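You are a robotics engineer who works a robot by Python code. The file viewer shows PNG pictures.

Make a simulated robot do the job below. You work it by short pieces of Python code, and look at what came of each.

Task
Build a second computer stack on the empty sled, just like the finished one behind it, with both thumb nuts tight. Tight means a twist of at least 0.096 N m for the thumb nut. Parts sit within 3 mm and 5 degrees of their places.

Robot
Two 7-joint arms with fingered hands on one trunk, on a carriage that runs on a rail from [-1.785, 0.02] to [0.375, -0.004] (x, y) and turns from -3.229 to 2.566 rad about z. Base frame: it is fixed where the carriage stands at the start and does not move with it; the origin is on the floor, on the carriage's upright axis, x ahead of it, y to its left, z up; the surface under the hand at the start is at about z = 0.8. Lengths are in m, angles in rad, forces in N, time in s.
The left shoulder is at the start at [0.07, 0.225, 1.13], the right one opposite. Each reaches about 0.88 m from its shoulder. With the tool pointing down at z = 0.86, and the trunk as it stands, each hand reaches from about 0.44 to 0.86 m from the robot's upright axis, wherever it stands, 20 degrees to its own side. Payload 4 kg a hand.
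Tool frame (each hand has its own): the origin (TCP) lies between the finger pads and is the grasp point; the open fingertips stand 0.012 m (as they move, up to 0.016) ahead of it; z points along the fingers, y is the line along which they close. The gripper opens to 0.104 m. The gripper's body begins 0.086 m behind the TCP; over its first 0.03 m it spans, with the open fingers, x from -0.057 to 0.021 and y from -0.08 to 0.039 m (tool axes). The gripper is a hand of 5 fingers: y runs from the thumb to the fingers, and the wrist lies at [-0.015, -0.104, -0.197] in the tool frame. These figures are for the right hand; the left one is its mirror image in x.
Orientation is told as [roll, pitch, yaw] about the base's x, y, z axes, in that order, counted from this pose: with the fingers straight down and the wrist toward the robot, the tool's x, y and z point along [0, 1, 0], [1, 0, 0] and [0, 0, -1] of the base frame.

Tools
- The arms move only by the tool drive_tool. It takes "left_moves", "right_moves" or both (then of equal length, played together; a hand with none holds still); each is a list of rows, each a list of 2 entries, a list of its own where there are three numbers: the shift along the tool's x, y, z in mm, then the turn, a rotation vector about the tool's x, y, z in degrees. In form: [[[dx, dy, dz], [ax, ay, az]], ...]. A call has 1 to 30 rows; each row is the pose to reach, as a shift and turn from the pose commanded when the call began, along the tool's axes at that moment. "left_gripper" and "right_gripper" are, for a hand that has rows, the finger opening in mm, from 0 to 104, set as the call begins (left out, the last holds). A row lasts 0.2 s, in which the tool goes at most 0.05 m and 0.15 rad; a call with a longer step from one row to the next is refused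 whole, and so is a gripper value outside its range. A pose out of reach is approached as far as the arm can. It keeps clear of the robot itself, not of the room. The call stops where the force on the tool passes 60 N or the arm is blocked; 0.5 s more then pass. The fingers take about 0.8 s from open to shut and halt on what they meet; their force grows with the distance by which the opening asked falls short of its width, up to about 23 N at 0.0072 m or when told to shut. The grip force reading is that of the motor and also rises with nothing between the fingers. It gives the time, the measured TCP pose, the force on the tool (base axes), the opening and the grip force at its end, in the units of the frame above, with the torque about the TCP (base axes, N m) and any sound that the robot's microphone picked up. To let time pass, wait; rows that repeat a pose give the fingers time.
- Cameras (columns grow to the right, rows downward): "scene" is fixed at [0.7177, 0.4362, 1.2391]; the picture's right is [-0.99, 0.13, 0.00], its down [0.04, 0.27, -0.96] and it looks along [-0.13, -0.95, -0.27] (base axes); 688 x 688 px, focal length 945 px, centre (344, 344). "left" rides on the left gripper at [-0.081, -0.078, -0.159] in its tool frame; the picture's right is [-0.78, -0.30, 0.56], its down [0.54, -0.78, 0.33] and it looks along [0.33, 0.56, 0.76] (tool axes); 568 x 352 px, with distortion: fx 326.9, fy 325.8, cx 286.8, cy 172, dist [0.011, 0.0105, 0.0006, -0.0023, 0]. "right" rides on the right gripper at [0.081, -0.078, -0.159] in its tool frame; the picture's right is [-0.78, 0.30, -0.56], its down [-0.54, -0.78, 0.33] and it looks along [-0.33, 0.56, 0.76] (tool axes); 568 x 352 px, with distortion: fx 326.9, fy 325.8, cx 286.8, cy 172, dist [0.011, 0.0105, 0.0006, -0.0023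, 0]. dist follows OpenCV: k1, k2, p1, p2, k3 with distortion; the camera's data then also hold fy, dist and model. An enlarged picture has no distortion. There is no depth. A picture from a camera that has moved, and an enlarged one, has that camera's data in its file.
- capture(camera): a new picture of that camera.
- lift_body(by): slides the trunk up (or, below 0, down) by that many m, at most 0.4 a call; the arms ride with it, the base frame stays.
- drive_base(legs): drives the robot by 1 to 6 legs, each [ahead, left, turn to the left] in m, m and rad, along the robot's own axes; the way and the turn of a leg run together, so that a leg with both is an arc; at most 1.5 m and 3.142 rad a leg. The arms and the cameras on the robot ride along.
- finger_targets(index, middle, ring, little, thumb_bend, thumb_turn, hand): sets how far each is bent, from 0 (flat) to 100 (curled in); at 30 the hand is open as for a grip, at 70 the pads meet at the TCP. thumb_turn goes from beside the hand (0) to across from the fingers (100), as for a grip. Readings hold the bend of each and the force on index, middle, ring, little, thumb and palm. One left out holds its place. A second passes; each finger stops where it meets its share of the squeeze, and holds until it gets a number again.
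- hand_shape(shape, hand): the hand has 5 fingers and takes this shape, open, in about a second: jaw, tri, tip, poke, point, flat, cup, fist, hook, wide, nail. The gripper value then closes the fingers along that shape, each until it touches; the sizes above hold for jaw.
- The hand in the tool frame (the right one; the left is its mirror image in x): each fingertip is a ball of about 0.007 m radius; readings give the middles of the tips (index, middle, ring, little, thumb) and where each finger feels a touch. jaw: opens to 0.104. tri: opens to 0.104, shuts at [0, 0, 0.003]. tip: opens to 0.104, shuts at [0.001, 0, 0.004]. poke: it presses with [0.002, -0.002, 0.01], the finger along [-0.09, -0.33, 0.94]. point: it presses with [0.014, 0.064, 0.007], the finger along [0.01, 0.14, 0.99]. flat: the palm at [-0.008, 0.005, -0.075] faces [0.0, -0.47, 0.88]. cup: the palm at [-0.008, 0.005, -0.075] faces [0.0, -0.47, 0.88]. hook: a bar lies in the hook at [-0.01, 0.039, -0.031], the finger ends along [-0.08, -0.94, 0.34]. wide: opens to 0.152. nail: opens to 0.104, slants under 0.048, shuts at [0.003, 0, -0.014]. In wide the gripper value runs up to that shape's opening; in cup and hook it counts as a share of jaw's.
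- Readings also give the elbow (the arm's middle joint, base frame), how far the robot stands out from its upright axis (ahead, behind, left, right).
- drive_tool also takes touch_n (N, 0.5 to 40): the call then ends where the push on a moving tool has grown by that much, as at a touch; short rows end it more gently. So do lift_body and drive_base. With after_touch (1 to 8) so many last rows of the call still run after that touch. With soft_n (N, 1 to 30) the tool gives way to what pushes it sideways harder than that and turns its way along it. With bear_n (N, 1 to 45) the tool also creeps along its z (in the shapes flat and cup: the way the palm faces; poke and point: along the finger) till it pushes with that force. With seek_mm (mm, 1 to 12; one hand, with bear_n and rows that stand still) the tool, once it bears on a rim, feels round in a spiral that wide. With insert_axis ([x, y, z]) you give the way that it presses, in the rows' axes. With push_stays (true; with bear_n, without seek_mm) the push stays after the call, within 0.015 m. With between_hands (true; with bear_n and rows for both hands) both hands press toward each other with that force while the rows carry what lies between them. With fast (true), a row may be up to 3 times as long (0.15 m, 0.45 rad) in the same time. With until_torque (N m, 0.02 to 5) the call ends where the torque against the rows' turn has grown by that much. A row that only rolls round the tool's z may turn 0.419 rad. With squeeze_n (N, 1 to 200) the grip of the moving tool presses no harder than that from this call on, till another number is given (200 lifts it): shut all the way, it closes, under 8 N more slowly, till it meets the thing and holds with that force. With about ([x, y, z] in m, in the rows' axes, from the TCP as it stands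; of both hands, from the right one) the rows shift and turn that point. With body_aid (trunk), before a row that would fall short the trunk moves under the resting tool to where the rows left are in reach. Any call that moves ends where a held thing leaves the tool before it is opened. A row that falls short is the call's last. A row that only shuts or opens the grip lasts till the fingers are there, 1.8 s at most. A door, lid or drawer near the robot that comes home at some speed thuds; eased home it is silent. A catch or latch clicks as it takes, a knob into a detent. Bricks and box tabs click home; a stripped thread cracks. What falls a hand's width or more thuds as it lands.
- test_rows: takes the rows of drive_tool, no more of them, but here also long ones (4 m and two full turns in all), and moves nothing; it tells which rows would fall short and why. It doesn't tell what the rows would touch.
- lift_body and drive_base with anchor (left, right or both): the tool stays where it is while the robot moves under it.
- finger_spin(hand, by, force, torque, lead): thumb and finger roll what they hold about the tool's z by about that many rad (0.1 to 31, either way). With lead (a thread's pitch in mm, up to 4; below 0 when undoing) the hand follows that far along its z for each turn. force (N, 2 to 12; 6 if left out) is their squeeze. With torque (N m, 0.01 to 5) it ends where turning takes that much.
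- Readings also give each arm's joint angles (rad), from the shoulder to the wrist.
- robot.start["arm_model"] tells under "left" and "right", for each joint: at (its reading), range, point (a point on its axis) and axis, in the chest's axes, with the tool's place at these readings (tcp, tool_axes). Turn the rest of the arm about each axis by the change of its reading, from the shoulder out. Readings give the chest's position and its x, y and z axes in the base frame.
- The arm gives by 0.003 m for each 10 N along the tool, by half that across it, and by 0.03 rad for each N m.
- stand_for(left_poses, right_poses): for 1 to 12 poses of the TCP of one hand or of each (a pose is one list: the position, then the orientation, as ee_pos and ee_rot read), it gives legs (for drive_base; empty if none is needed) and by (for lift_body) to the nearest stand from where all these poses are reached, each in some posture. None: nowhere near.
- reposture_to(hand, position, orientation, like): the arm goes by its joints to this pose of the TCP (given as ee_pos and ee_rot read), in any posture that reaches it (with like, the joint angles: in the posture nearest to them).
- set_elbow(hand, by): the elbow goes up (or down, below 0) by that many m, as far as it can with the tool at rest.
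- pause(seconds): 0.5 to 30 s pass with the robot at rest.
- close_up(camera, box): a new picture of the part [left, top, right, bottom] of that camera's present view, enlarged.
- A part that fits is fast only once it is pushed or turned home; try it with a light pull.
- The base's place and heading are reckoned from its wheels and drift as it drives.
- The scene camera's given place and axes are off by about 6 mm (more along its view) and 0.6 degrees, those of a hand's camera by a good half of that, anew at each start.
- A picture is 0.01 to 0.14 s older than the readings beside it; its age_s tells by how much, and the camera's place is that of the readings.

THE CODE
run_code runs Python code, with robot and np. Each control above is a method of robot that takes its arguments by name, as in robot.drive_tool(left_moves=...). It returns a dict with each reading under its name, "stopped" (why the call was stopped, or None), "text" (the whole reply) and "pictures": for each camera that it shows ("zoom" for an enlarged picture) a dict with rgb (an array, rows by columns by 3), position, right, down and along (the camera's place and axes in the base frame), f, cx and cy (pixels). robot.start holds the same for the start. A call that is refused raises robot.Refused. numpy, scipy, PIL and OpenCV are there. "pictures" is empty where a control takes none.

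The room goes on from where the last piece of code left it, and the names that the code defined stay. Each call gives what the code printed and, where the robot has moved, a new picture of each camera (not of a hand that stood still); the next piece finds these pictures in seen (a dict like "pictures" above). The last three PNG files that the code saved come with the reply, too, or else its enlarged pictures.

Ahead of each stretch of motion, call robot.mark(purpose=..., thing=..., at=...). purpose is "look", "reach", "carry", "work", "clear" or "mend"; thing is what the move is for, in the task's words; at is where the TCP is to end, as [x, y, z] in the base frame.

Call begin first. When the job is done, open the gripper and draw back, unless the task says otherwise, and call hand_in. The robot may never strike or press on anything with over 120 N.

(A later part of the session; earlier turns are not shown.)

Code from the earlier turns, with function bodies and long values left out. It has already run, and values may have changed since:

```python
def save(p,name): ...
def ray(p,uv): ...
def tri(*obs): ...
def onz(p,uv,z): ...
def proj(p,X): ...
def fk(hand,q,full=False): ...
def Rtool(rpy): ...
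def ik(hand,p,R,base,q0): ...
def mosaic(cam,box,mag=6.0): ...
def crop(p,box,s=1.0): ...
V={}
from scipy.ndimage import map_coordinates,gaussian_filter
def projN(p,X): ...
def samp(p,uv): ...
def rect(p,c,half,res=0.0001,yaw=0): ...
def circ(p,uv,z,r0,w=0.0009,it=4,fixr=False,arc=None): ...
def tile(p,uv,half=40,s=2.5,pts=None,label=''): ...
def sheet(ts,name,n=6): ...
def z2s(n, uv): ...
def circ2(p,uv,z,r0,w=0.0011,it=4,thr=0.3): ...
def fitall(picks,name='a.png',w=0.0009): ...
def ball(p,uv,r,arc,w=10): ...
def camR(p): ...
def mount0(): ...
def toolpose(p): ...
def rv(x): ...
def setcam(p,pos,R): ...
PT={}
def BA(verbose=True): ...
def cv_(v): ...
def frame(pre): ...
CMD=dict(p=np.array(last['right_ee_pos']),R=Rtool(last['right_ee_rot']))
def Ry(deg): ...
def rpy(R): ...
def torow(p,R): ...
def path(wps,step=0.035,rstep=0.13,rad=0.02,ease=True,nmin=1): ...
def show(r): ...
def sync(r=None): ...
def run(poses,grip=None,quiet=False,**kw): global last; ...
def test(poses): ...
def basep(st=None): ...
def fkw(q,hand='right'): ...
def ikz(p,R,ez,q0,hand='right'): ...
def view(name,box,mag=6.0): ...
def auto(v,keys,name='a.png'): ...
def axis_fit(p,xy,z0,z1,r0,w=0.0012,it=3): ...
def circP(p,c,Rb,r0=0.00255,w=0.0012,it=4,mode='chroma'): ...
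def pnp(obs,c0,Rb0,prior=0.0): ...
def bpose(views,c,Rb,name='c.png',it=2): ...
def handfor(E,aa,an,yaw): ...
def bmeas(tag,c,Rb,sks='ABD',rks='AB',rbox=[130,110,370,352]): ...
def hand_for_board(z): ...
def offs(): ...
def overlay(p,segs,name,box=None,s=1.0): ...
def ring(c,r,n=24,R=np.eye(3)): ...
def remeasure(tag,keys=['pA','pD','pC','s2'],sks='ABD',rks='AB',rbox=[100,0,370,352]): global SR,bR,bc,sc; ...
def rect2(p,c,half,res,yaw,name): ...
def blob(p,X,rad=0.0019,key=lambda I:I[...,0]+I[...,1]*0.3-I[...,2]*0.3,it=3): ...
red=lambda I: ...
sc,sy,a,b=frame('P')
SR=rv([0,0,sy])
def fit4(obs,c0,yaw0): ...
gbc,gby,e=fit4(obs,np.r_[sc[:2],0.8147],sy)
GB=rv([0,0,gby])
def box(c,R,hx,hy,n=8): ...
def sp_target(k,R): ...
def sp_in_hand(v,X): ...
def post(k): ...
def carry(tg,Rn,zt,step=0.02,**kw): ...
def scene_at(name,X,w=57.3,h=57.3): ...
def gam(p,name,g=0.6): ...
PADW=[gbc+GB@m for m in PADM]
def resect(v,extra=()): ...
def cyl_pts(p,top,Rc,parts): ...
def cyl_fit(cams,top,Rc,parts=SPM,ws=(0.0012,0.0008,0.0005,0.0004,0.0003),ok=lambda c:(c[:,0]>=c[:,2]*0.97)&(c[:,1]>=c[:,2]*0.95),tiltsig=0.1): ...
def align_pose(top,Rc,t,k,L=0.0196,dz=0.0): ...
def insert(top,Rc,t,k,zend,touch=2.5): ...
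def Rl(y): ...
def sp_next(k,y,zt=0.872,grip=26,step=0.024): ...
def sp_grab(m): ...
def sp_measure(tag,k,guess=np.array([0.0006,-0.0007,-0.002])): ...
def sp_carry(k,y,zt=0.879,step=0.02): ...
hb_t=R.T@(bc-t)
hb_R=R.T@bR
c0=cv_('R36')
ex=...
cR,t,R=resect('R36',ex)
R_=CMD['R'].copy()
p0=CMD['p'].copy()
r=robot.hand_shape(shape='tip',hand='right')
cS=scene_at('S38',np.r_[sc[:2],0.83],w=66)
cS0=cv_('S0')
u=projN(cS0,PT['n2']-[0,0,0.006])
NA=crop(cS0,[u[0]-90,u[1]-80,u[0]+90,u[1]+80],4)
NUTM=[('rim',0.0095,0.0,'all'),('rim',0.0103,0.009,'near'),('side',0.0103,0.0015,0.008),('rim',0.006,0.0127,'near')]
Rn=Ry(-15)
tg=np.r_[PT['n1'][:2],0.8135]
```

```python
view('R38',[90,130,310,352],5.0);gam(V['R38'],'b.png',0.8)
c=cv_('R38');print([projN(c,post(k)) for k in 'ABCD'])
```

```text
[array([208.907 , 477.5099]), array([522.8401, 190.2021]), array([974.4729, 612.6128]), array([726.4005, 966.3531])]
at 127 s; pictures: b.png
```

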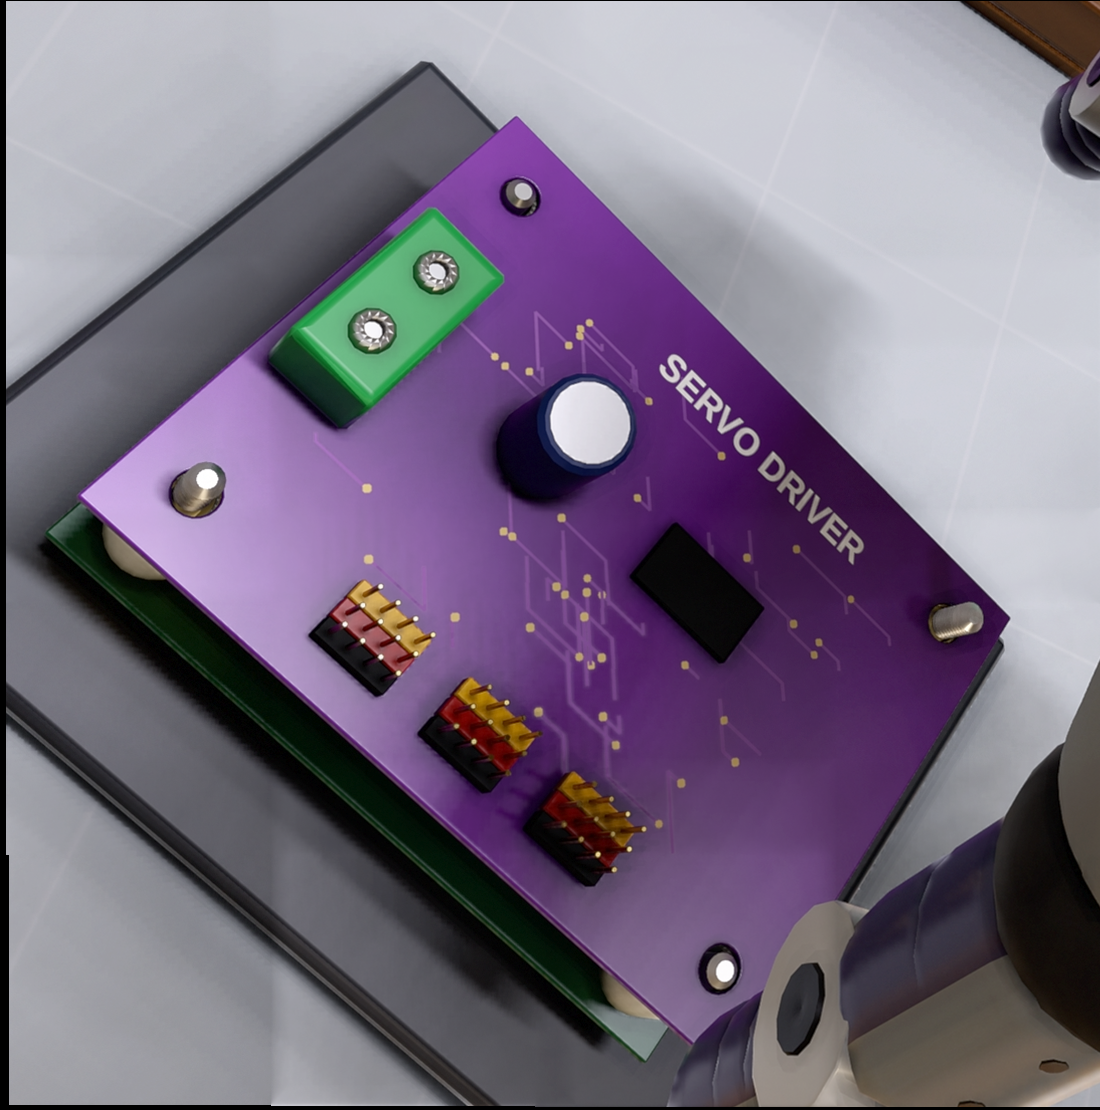

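```python
PADW_keep=PADW;PADW=[]
cR,t,R=resect('R38',[(post(k),np.array(u,float)) for k,u in dict(A=(207,480),B=(522,191),D=(725,971),C=(973,616)).items()])
cS=cv_('S38');o=np.r_[sc[:2],0.8366]
for nm,us,ur in [('corner A',(45,373),(80,496)),('corner C',(732,241),(1009,619)),('term top front-left',(103,232),(300,326)),('term top front-right',(174,238),(371,404)),('term top back-right',(212,186),(505,277)),('cap top',(306,196),(590,420)),('pin front-left',(226,315),(345,624)),('pin back-left',(236,304),(380,587)),('hdr base front-left',(218,368),(309,635))]:
    X,e=tri((cS,us),(cR,ur));print(nm,np.round(SR.T@(X-o)*1000,1),e)
VIA=[onz(cR,blob(cR,onz(cR,u,0.8368),0.0012,lambda I:I[...,1]),0.8368) for u in [(367,488),(369,559),(455,617),(530,627),(561,518),(637,498),(721,456),(747,558),(796,549),(851,599),(793,624),(685,665),(724,720),(735,762),(681,783),(615,745),(603,716)]]
Rn=Ry(-15);tg=np.r_[PT['n1'][:2],0.8140]-Rn@np.array([0,-0.0005,0])
r=run(path([(np.r_[tg[:2],0.868],Rn),(tg,Rn)],step=0.022,rad=0.02),grip=36)
view('R39',[220,170,340,300],5.0);gam(V['R39'],'b.png',0.8)
def nut_in_hand(v,X):
    c=cv_(v);t,R=toolpose(V[v]);u,cc,rr,E=circ(c,projN(c,X),X[2],0.0022,w=0.0018,it=6)
    sheet([tile(c,u,half=120,s=2,pts=E)],'c.png',1);print('nut top',cc,'r',round(rr*1000,2),'in tool',R.T@(cc-t));return R.T@(cc-t)
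m=nut_in_hand('R39',PT['n1'])
cS=scene_at('S39',PT['n1']);gam(cS,'a.png',0.8)
```

```text
resect 4 [-0.0604 -0.4688 -0.2035  0.015   0.8638  1.0526] rms 0.06801890171894565
corner A [47.7 33.2 -0.5] [0.14, 0.14]
corner C [-48.1 -33.9   0.5] [0.01, 0.01]
term top front-left [45.4  9.5 13. ] [0.23, 0.23]
term top front-right [33.9 10.3 13.3] [0.34, 0.34]
term top back-right [ 34.  -11.4  12.6] [0.05, 0.05]
cap top [15.9 -4.7 15.6] [0.01, 0.01]
pin front-left [19.6 27.7  9.7] [0.05, 0.05]
pin back-left [19.6 22.4  9.1] [0.02, 0.02]
hdr base front-left [20.8 28.7  1. ] [0.02, 0.02]
t 132.2 stopped: None | pos [0.5289, -0.4536, 0.8124] rot deg [ -0.06  -0.06 -14.9 ] | cmd [ 0.5281 -0.4508  0.814 ] [  0.   0. -15.]
  F [-0.4, -0.5, -0.2] T [0.02, 0.01, 0.0] gap 0.0381 grip 0.1 ff [0.1, 0.1, 0.0, 0.1, 0.0, 0.0] bend [56.0, 93.0, 95.0, 96.0, 56.0, 100.0]
  tips [[0.0002, 0.0249, 0.0043], [-0.009, -0.004, -0.0468], [-0.0246, -0.0071, -0.0546], [-0.0363, -0.008, -0.062], [0.0, -0.0259, 0.0028]] 
  q [1.648, 1.038, -2.098, 2.07, 0.714, -0.785, 1.19] elbow [0.1674, -0.5741, 1.1442] chest [0.1958, -0.0013, 1.1407]
  >> ["right joints allow a turn about the tool's z of: [2.094, -0.349]"]
nut top [ 0.5271 -0.4517  0.813 ] r 2.26 in tool [ 0.0009 -0.0019 -0.0003]
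at 132 s; pictures: scene, right, b.png, c.png, a.png
```

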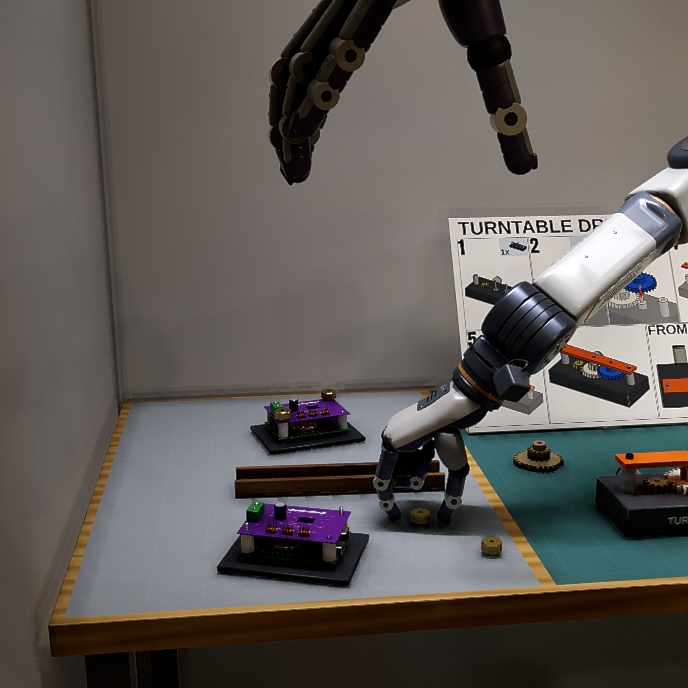

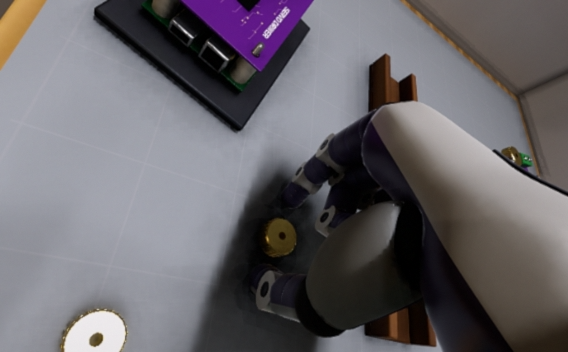

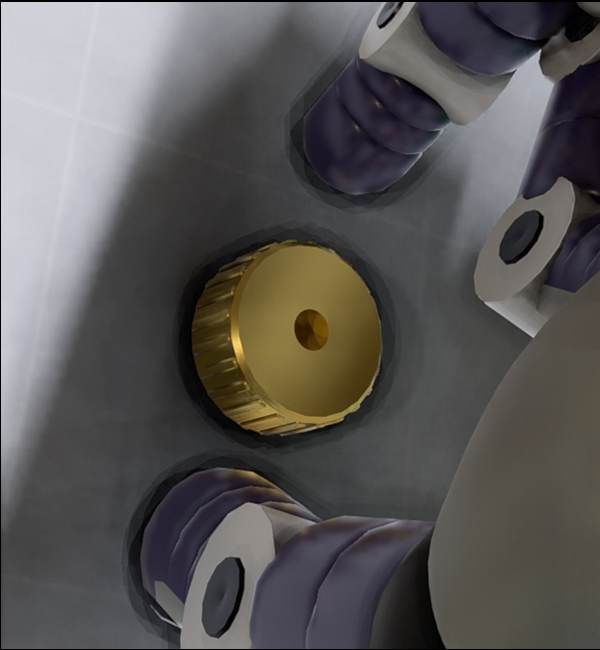

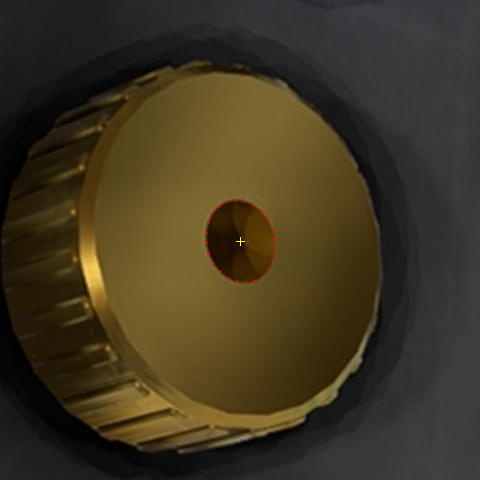

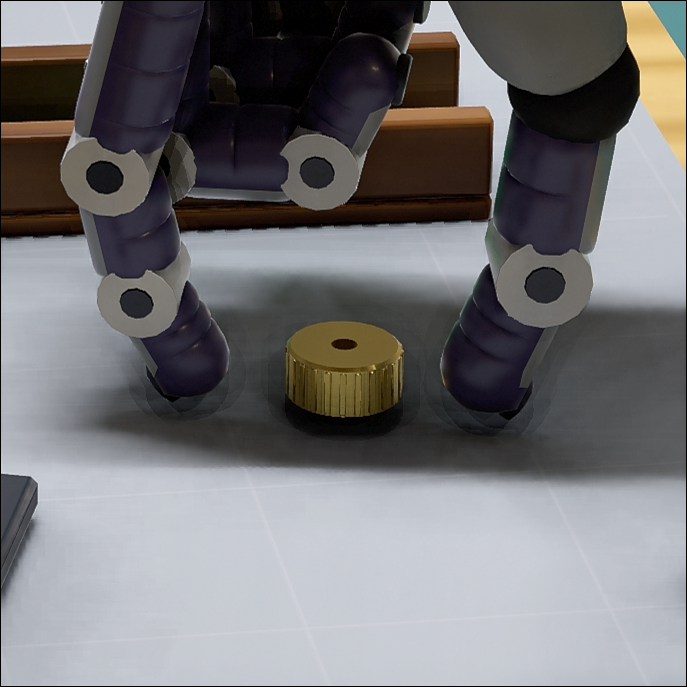

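```python
q=(CMD['p']+CMD['R']@np.array([m[0],m[1]+0.0002,-0.0002]),CMD['R'])
r=run([q],quiet=True)
r=run([q]*4,grip=12,squeeze_n=5)
view('R40',[220,170,340,300],5.0);gam(V['R40'],'b.png',0.8)
cS=scene_at('S40',PT['n1']);gam(crop(cS,[194,220,494,470],2.5),'a.png',0.8)
```

```text
t 134.2 stopped: None | pos [0.5273, -0.4511, 0.8133] rot deg [ -0.11  -0.06 -14.9 ] | cmd [ 0.5266 -0.4495  0.8142] [  0.   0. -15.]
  F [0.0, 0.2, -0.1] T [-0.01, -0.02, -0.02] gap 0.0192 grip 5.0 ff [4.0, 0.0, 0.0, 0.0, 4.1, 0.1] bend [64.0, 98.0, 100.0, 100.0, 63.0, 100.0]
  tips [[0.0012, 0.0154, 0.0031], [-0.0078, -0.0035, -0.0547], [-0.0249, -0.0069, -0.0621], [-0.0356, -0.0075, -0.0678], [-0.0004, -0.0147, 0.0025]] 
  q [1.646, 1.044, -2.096, 2.079, 0.707, -0.789, 1.194] elbow [0.1642, -0.5753, 1.1428] chest [0.1959, -0.0013, 1.1407]
  >> ['right_mean force: [-0.18, -0.04, -0.22]', 'right_touch: [[0.0, 0.0103, 0.0032], -, -, -, [-0.0004, -0.0091, 0.0021]]', "right joints allow a turn about the tool's z of: [2.094, -0.349]"]
at 134 s; pictures: scene, right, b.png, a.png
```

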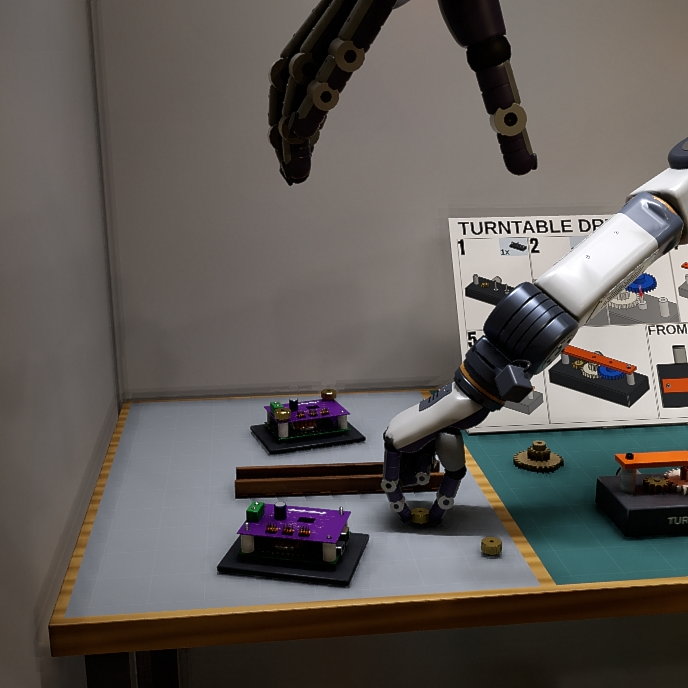

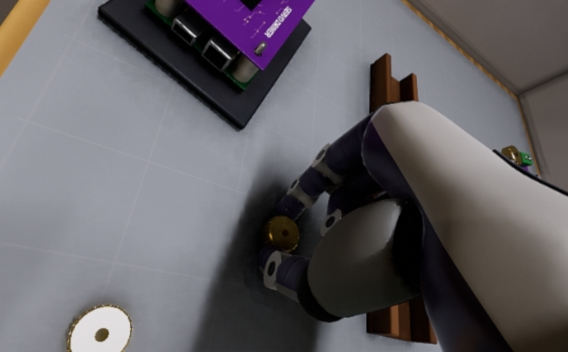

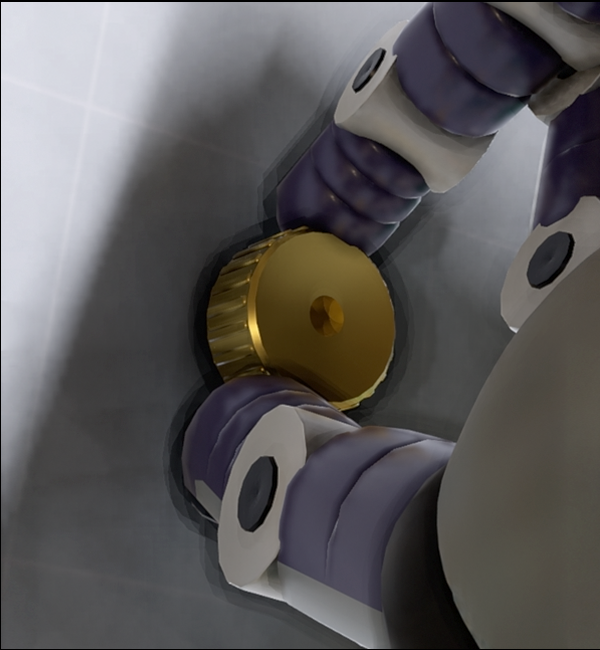

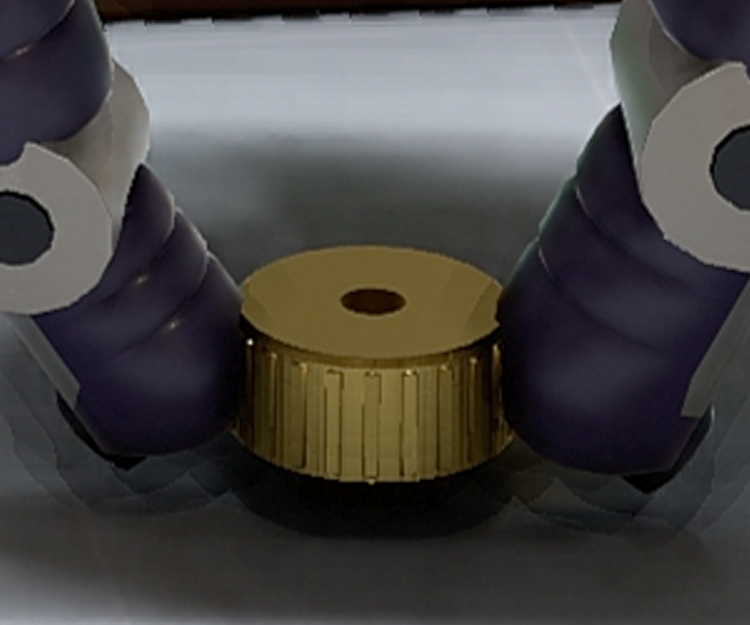

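```python
NB=np.array([0.0,0.0004,0.0129])
tg=post('C')+[0,0,0.003]-Rn@NB
robot.mark(purpose='carry',thing='thumb nut',at=(tg-[0,0,0.004]).tolist())
r=carry(tg,Rn,0.872,step=0.018)
def resect2(v):
    c=cv_(v);h,w=c['rgb'].shape[:2];ex=[];key=lambda I:I[...,1]
    for X in VIA:
        u=projN(c,X)
        if not(25<u[0]<w-25 and 25<u[1]<h-25): continue
        g=np.linspace(-0.0018,0.0018,37);P=X+g[None,:,None]*np.array([1.,0,0])+g[:,None,None]*np.array([0,1.,0])
        A=gaussian_filter(key(samp(c,projN(c,P))),3);i,j=np.unravel_index(A.argmax(),A.shape)
        ub=blob(c,P[i,j],0.0012,key,3);Xb=onz(c,ub,X[2])
        ci=samp(c,projN(c,Xb+ring([0,0,0],0.0002,8))).mean(0);co=samp(c,projN(c,Xb+ring([0,0,0],0.0013,12)))
        if ci[1]>1.6*np.median(co[:,1]) and ci[0]>ci[2] and (co[:,2]>1.4*co[:,1]).mean()>0.8: ex.append((X,ub))
    return resect(v,ex)
NUTM=[('rim',0.0094,0.0,'all'),('rim',0.0022,0.0,'all'),('rim',0.0100,0.009,'near'),('side',0.0102,0.0015,0.008),('rim',0.006,0.0128,'near')]
def nut_measure(tag,k,guess=np.array([0,0.0004,0.0])):
    cS=scene_at('S'+tag,post(k)+[0,0,0.008]);view('R'+tag,[150,90,370,352],4.0)
    cR,t,R=resect2('R'+tag)
    top,Rc=cyl_fit([cS,cR],t+R@guess,np.eye(3),parts=NUTM,ws=(0.0016,0.0012,0.0008,0.0005,0.0004,0.0003),ok=lambda c:(c[:,0]>=c[:,2]*1.3)&(c[:,1]>=c[:,2]*1.05))
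    bot=top-Rc[:,2]*0.0128
    print('top',top,'in tool',R.T@(top-t),'axis tilt deg',np.degrees(Rc[:2,2]),'bottom - post mm',(bot-post(k))*1000)
    return top,Rc,t,R
top,Rc,t,R=nut_measure('41','C')
```

```text
t 137.2 stopped: None | pos [0.6155, -0.4072, 0.8594] rot deg [ -0.11  -0.06 -14.9 ] | cmd [ 0.6157 -0.4069  0.8608] [  0.   0. -15.]
  F [0.4, 0.1, -0.3] T [-0.01, -0.01, 0.0] gap 0.018 grip 4.7 ff [4.0, 0.0, 0.0, 0.0, 4.0, 0.0] bend [64.0, 100.0, 100.0, 100.0, 64.0, 100.0]
  tips [[0.0012, 0.0154, 0.0031], [-0.0078, -0.0018, -0.0566], [-0.0254, -0.0053, -0.0647], [-0.0376, -0.0061, -0.0698], [-0.0003, -0.0151, 0.0037]] 
  q [1.714, 0.766, -2.011, 1.93, 0.902, -0.885, 1.215] elbow [0.2561, -0.5537, 1.1701] chest [0.196, -0.0012, 1.141]
  >> ['right_touch: [[0.0018, 0.0104, 0.0039], -, -, -, [0.0005, -0.0098, 0.0033]]', "right joints allow a turn about the tool's z of: [2.269, -0.524]"]
resect 16 [-0.0914 -0.2695  0.3232 -0.3658 -0.2077  0.1938] rms 0.02719194654113112
top [ 0.6154 -0.407   0.8606] in tool [ 0.0001  0.0001 -0.0007] axis tilt deg [ 0.1064 -1.5564] bottom - post mm [-0.7479  0.2767  2.9117]
at 137 s; pictures: scene, right, c.png
```

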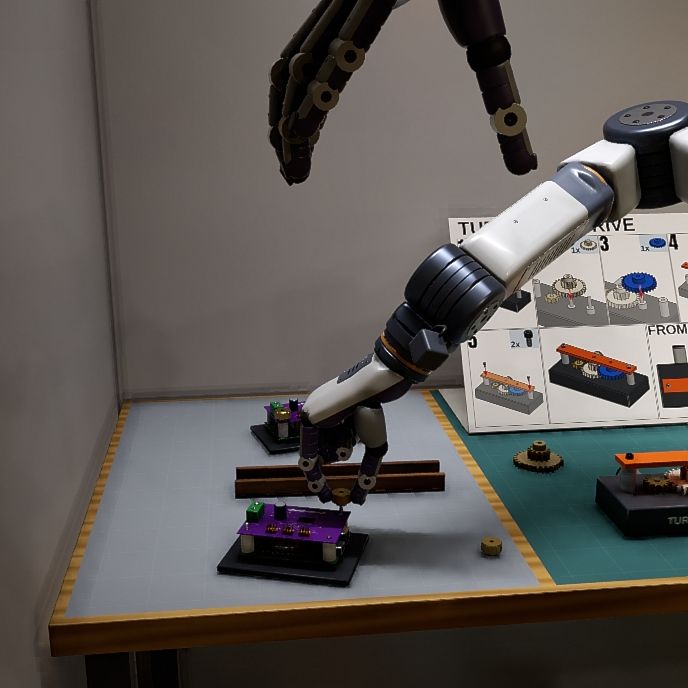

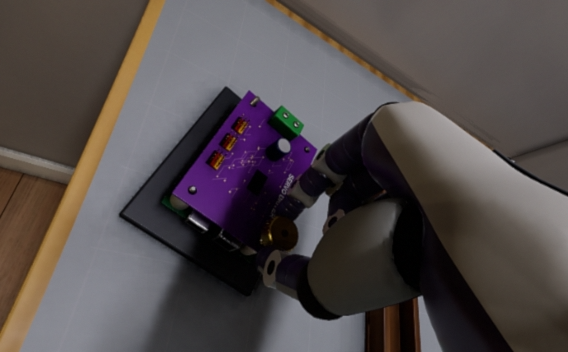

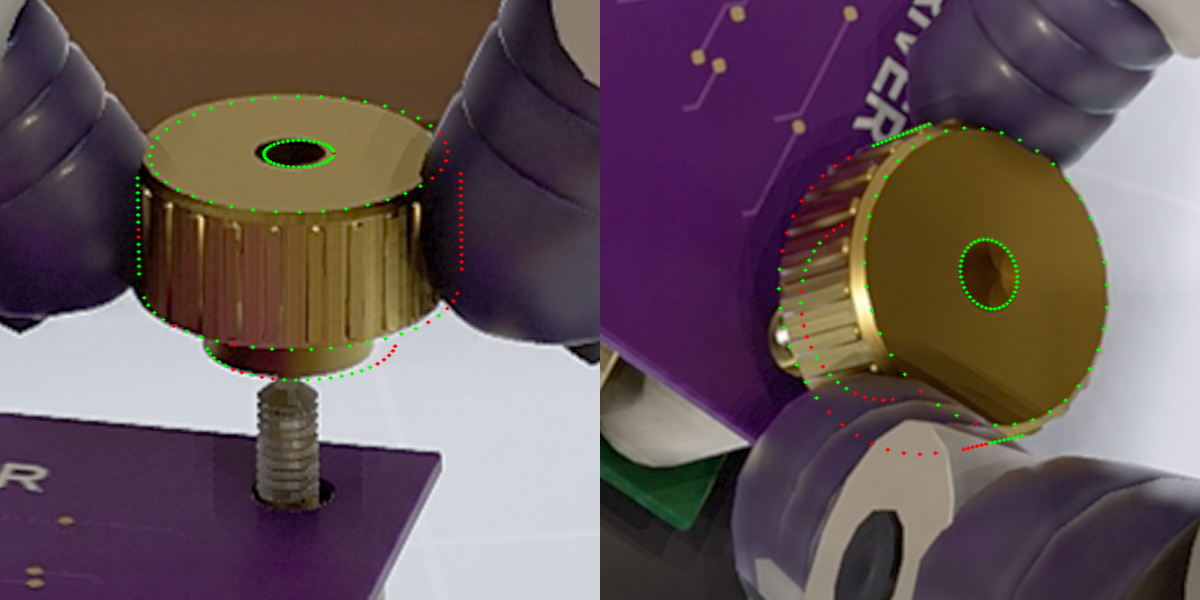

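```python
def nut_fit(cS,cR,top0,hide=False):
    # hole centre from both cameras, then collar centre from the scene camera
    X=np.array(top0)
    for _ in range(3):
        us=circ(cS,projN(cS,X),X[2],0.0022,w=0.0012,it=5);ur=circ(cR,projN(cR,X),X[2],0.0022,w=0.0012,it=5)
        X,e=tri((cS,us[0]),(cR,ur[0]))
    return X,e,us[2],ur[2]
cS=cv_('S41');cR,t,R=resect2('R41')
X,e,r1,r2=nut_fit(cS,cR,top);print('hole',X,e,r1,r2,'-post',(X-post('C'))*1000)
NUTM=[('rim',0.0093,0.0,'all'),('rim',0.0022,0.0,'all'),('rim',0.0100,0.0089,'near'),('rim',0.0053,0.0128,'near')]
top,Rc=cyl_fit([cS,cR],X,rv([0.0,-0.02,0]),parts=NUTM,ws=(0.0005,0.0004,0.0003,0.0003),ok=lambda c:(c[:,0]>=c[:,2]*1.15)&(c[:,1]>=c[:,2]*0.9))
bot=top-Rc[:,2]*0.0128;print('top',top,'tilt',np.degrees(Rc[:2,2]),'bottom - post mm',(bot-post('C'))*1000,'in tool',R.T@(top-t))
```

```text
resect 16 [-0.0914 -0.2695  0.3232 -0.3658 -0.2077  0.1938] rms 0.02719194654113112
hole [ 0.6156 -0.4074  0.8603] [0.29, 0.29] 0.0022171552222600664 0.0022698230726707707 -post [-0.4764 -0.4593 15.4301]
top [ 0.6155 -0.4072  0.8605] tilt [-1.0653 -1.2237] bottom - post mm [-0.4263  0.0476  2.7795] in tool [ 0.      0.0002 -0.0005]
at 137 s; pictures: c.png
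```

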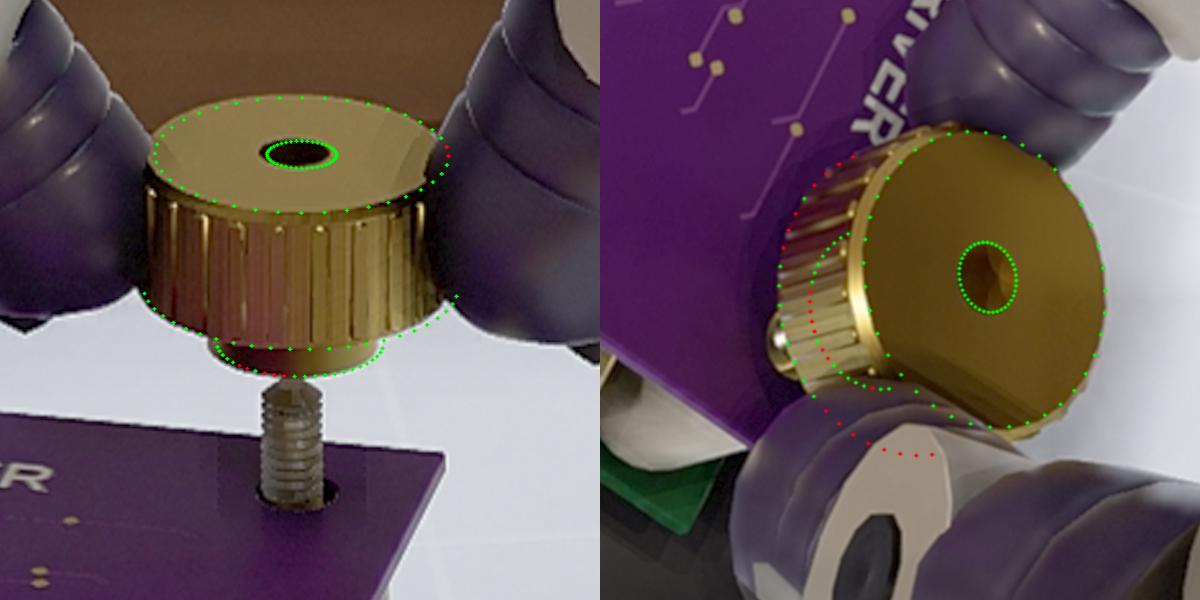

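```python
p0=CMD['p']+[0.0001,0.0,0];R_=CMD['R'].copy()
r=run([(p0+[0,0,-z],R_) for z in (0.0015,0.003,0.004,0.005,0.006,0.007)],touch_n=2.0)
if r['stopped']: sync()
def nutpic(tag,k,name='a.png'):
    cS=scene_at('S'+tag,post(k)+[0,0,0.003]);gam(crop(cS,[194,204,494,484],2.5),name,0.8);return cS
def nutz(cS,k,z0):
    X=np.r_[post(k)[:2],z0]
    best=None
    for dz in np.arange(-0.010,0.0041,0.0003):
        Y=X+[0,0,dz];a=samp(cS,projN(cS,Y+ring([0,0,0],0.0012,12))).mean();b=samp(cS,projN(cS,Y+ring([0,0,0],0.0045,24)))
        s=np.percentile(b.mean(1),15)-a
        if best is None or s>best[0]: best=(s,Y)
    u,cc,rr,E=circ(cS,projN(cS,best[1]),best[1][2],0.0022,w=0.0012,it=5)
    o,d=ray(cS,u);Y=o+d*(post(k)[1]-o[1])/d[1];print('nut top z',round(Y[2],5),'dx mm',round((Y[0]-post(k)[0])*1000,2),'r',round(rr*1000,2));return Y[2]
cS=nutpic('42','C');z=nutz(cS,'C',0.857)
```

```text
t 138.8 stopped: None | pos [0.6159, -0.4057, 0.8532] rot deg [ -0.11  -0.11 -14.9 ] | cmd [ 0.6158 -0.4069  0.8538] [  0.   0. -15.]
  F [-0.1, 0.0, 0.3] T [-0.03, -0.01, -0.01] gap 0.0183 grip 5.4 ff [3.7, 0.0, 0.1, 0.1, 4.2, 0.1] bend [64.0, 100.0, 100.0, 100.0, 64.0, 100.0]
  tips [[0.0012, 0.0154, 0.0031], [-0.0078, -0.0018, -0.0566], [-0.0254, -0.0053, -0.0647], [-0.0376, -0.0061, -0.0698], [-0.0003, -0.0151, 0.0037]] 
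  q [1.696, 0.763, -2.011, 1.923, 0.883, -0.878, 1.223] elbow [0.2557, -0.5497, 1.1643] chest [0.1957, -0.0011, 1.141]
  >> ['right_touch: [[0.0007, 0.0101, 0.0027], -, -, -, [0.0008, -0.0084, 0.002]]', "right joints allow a turn about the tool's z of: [2.269, -0.524]"]
nut top z 0.85419 dx mm 0.14 r 2.25
at 139 s; pictures: scene, right, a.png
```

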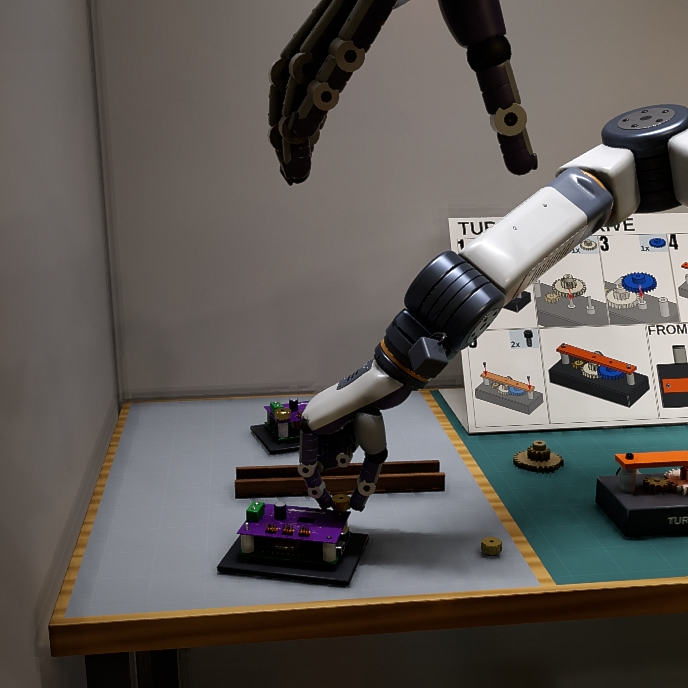

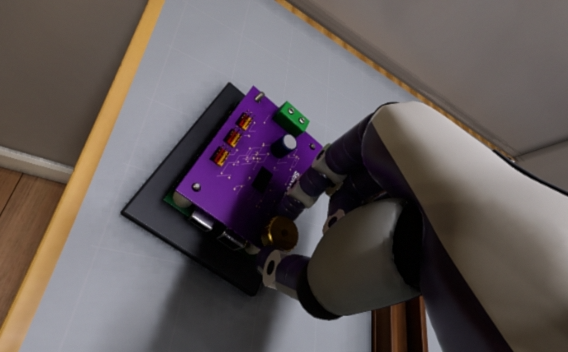

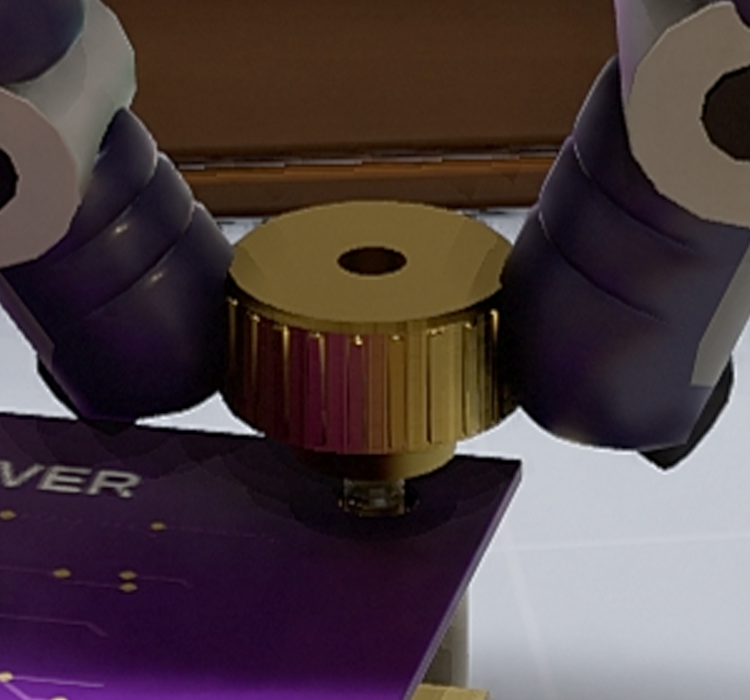

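```python
p0=CMD['p'].copy()
r=run([(p0+[0,0,-z],R_) for z in (0.0005,0.001,0.0015,0.002,0.002)],touch_n=1.5)
if r['stopped']: sync()
cS=nutpic('43','C');z=nutz(cS,'C',0.855)
```

```text
t 140.1 stopped: stopped in row 4 (right hand): the force on the tool changed by as much as was asked; the commanded pose now lies on the row's line, as far along as the tool got | pos [0.6154, -0.4056, 0.8531] rot deg [ -0.11  -0.06 -14.9 ] | cmd [ 0.6158 -0.4069  0.8518] [  0.   0. -15.]
  F [1.2, -0.8, 1.3] T [0.01, 0.02, -0.01] gap 0.0183 grip 4.9 ff [4.4, 0.0, 0.1, 0.0, 3.9, 0.0] bend [64.0, 100.0, 100.0, 100.0, 64.0, 100.0]
  tips [[0.0012, 0.0154, 0.0031], [-0.0078, -0.0018, -0.0566], [-0.0254, -0.0053, -0.0647], [-0.0376, -0.0061, -0.0698], [0.0004, -0.015, 0.0038]] 
  q [1.696, 0.764, -2.011, 1.925, 0.883, -0.88, 1.223] elbow [0.2558, -0.5541, 1.1637] chest [0.1958, -0.0012, 1.1409]
  >> ['right_touch: [[0.0009, 0.0099, 0.0023], -, -, -, [0.001, -0.009, 0.0027]]', "right joints allow a turn about the tool's z of: [2.269, -0.524]", "stopped in row 4 (right hand): the force on the tool changed by as much as was asked; the commanded pose now lies on the row's line, as far along as the tool got"]
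nut top z 0.85418 dx mm 0.14 r 2.26
at 140 s; pictures: scene, a.png
```

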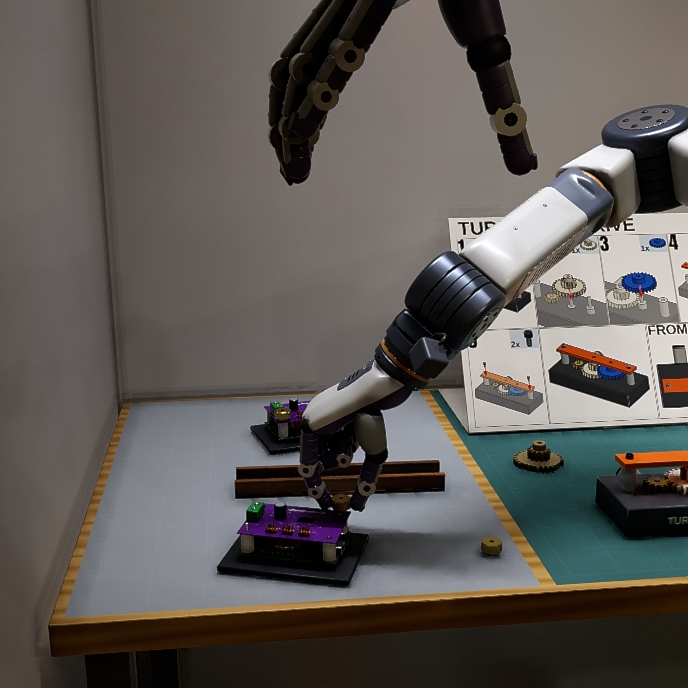

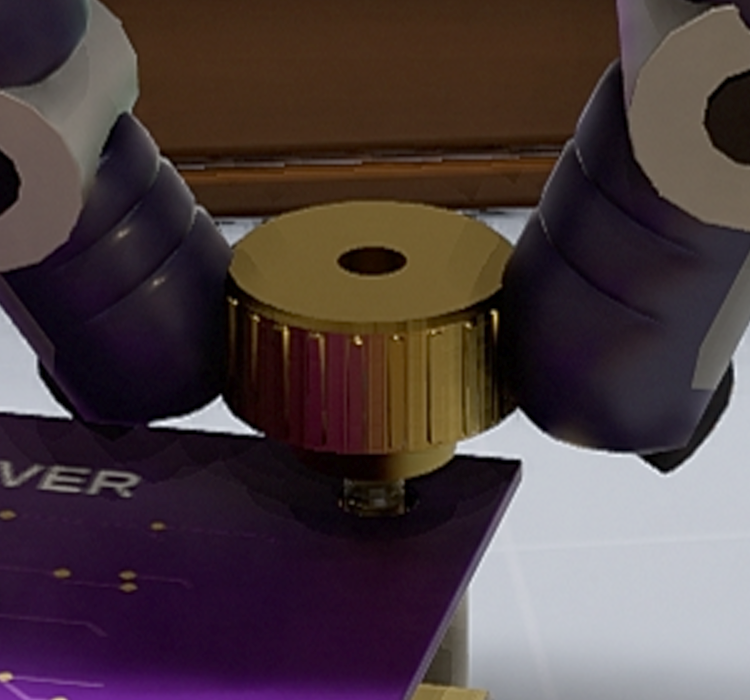

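```python
CMD['p']=np.r_[p0[:2],0.8533];CMD['R']=R_.copy()
robot.mark(purpose='work',thing='thumb nut',at=[float(p0[0]),float(p0[1]),0.849])
r=robot.finger_spin(hand='right',by=6.28,force=5,lead=0.8);last=r;show(r)
cS=nutpic('44','C');z=nutz(cS,'C',0.854)
```

```text
t 158.7 stopped: None | pos [0.6154, -0.4081, 0.8533] rot deg [ -0.11  -0.06 -14.9 ] | cmd [ 0.6158 -0.4069  0.8533] [  0.   0. -15.]
  F [-0.7, -0.6, -0.2] T [-0.01, 0.02, 0.01] gap 0.0269 grip 0.0 ff [0.0, 0.0, 0.1, 0.0, 0.1, 0.0] bend [61.0, 95.0, 96.0, 98.0, 63.0, 100.0]
  tips [[0.0059, 0.0187, 0.0045], [-0.008, -0.0032, -0.05], [-0.026, -0.0054, -0.0565], [-0.0361, -0.0076, -0.0642], [-0.0049, -0.0186, 0.0035]] 
  q [1.695, 0.766, -2.011, 1.923, 0.881, -0.878, 1.223] elbow [0.2558, -0.5541, 1.1637] chest [0.1959, -0.0012, 1.141]
  >> ['fingers rolled: 6.248', 'strokes: 9']
nut top z 0.85324 dx mm 0.14 r 2.26
at 159 s; pictures: scene, right, a.png
```

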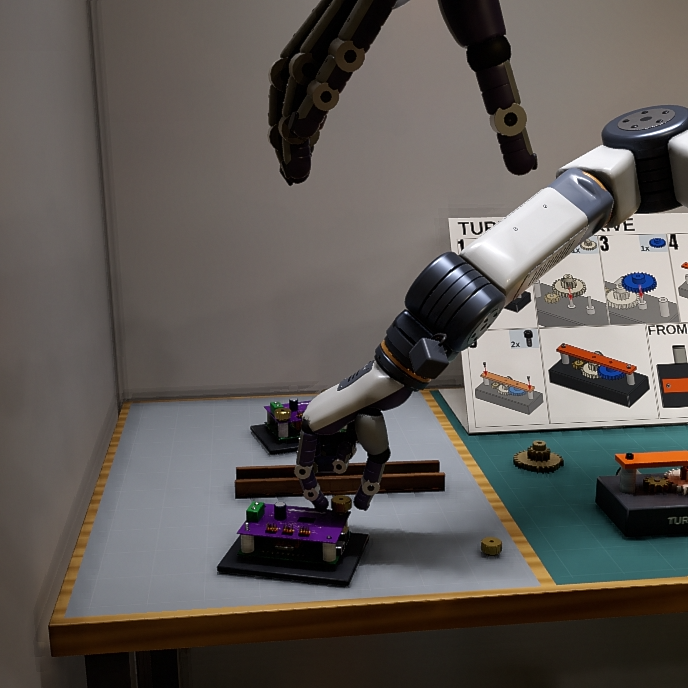

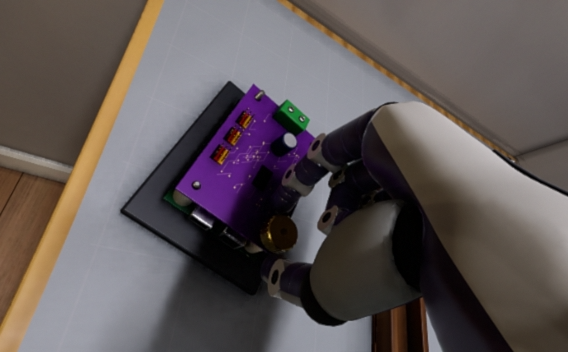

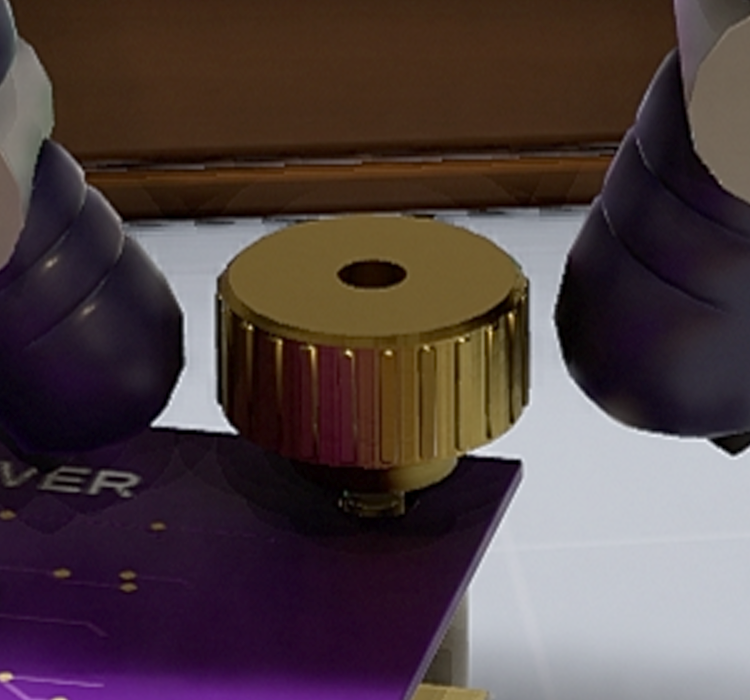

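```python
r=robot.finger_spin(hand='right',by=20.0,force=5,lead=1.0);last=r;show(r)
cS=nutpic('45','C');z=nutz(cS,'C',0.852)
```

```text
t 216.4 stopped: None | pos [0.6148, -0.4075, 0.8487] rot deg [ -0.11  -0.06 -14.9 ] | cmd [ 0.6158 -0.4069  0.8533] [  0.   0. -15.]
  F [0.1, 0.4, 0.9] T [0.01, 0.03, 0.0] gap 0.0238 grip 0.1 ff [0.1, 0.1, 0.0, 0.0, 0.0, 0.0] bend [61.0, 95.0, 97.0, 97.0, 64.0, 100.0]
  tips [[0.0047, 0.0197, 0.004], [-0.008, -0.0032, -0.05], [-0.0255, -0.0063, -0.0573], [-0.0369, -0.0073, -0.0623], [-0.0049, -0.0186, 0.0035]] 
  q [1.688, 0.764, -2.011, 1.922, 0.871, -0.876, 1.229] elbow [0.2542, -0.5507, 1.1609] chest [0.1958, -0.0013, 1.141]
  >> ['right_mean force: [-0.28, -0.02, 0.08]', 'fingers rolled: 19.984', 'strokes: 28']
nut top z 0.8502 dx mm 0.12 r 2.24
at 216 s; pictures: scene, right, a.png
```

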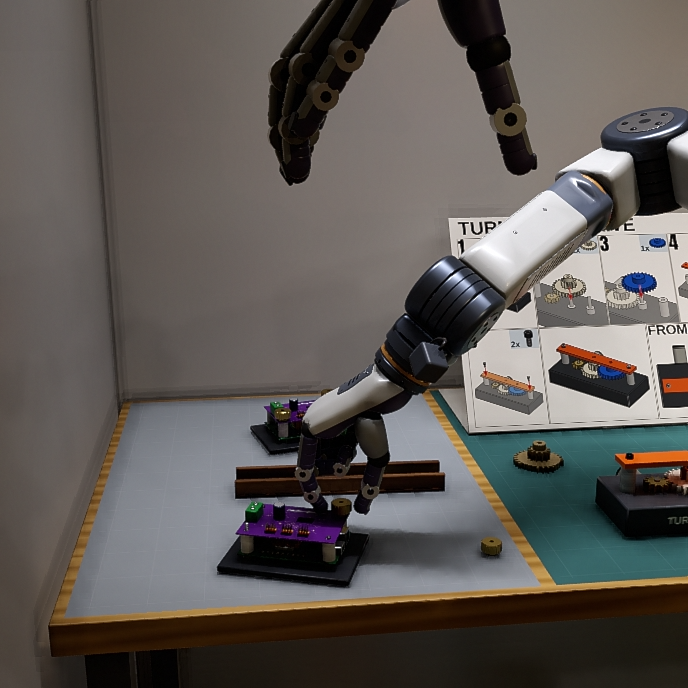

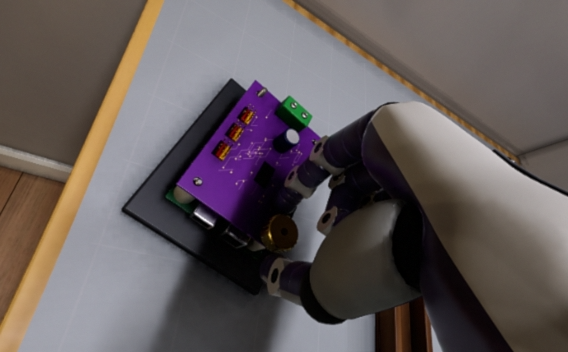

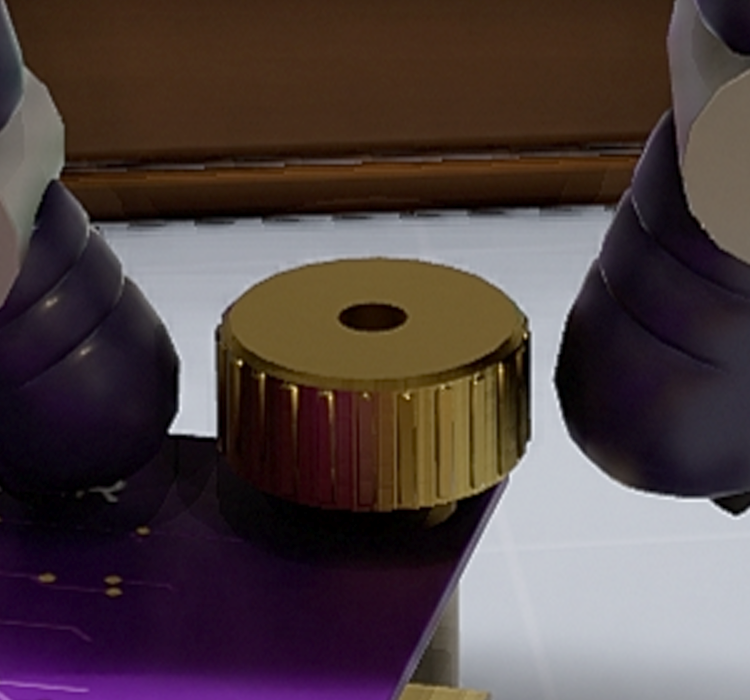

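```python
r=robot.finger_spin(hand='right',by=4.0,force=10,lead=1.0,torque=0.14);last=r;show(r)
print({k:v for k,v in r.items() if not k.startswith(('left','right','chest','text','pictures'))})
cS=nutpic('46','C');z=nutz(cS,'C',0.852)
cS=scene_at('S46w',np.r_[sc[:2],0.83],w=85);overlay(cS,[ring(post(k),0.0009,8) for k in 'ABD']+[box(gbc,GB,0.048,0.034,30)],'b.png')
```

```text
t 237.2 stopped: None | pos [0.6144, -0.4075, 0.849] rot deg [ -0.11  -0.06 -14.9 ] | cmd [ 0.6158 -0.4069  0.8533] [  0.   0. -15.]
  F [-0.1, 0.6, 0.0] T [0.02, 0.01, 0.0] gap 0.0222 grip 0.1 ff [0.0, 0.0, 0.1, 0.0, 0.0, 0.0] bend [61.0, 95.0, 96.0, 98.0, 64.0, 100.0]
  tips [[0.005, 0.0183, 0.0037], [-0.0088, -0.0027, -0.0499], [-0.0245, -0.0067, -0.0572], [-0.0357, -0.0073, -0.0649], [-0.0066, -0.0152, 0.0022]] 
  q [1.688, 0.764, -2.011, 1.923, 0.873, -0.876, 1.227] elbow [0.2542, -0.5507, 1.1604] chest [0.1958, -0.0013, 1.141]
  >> ['right_mean force: [0.28, -0.09, 0.85]', 'fingers rolled: 3.997', 'strokes: 9']
{'stopped': None, 'time_s': 237.2, 'trunk travel left (down, up)': [-0.635, 0.305], 'robot x, y, heading': [0.1968, -0.0049, -0.521], 'stands out': [0.611, 1.981, 0.508, 1.188], 'fingers rolled': 3.997, 'strokes': 9}
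nut top z 0.84662 dx mm -0.47 r 1.86
at 238 s; pictures: scene, a.png, b.png
```

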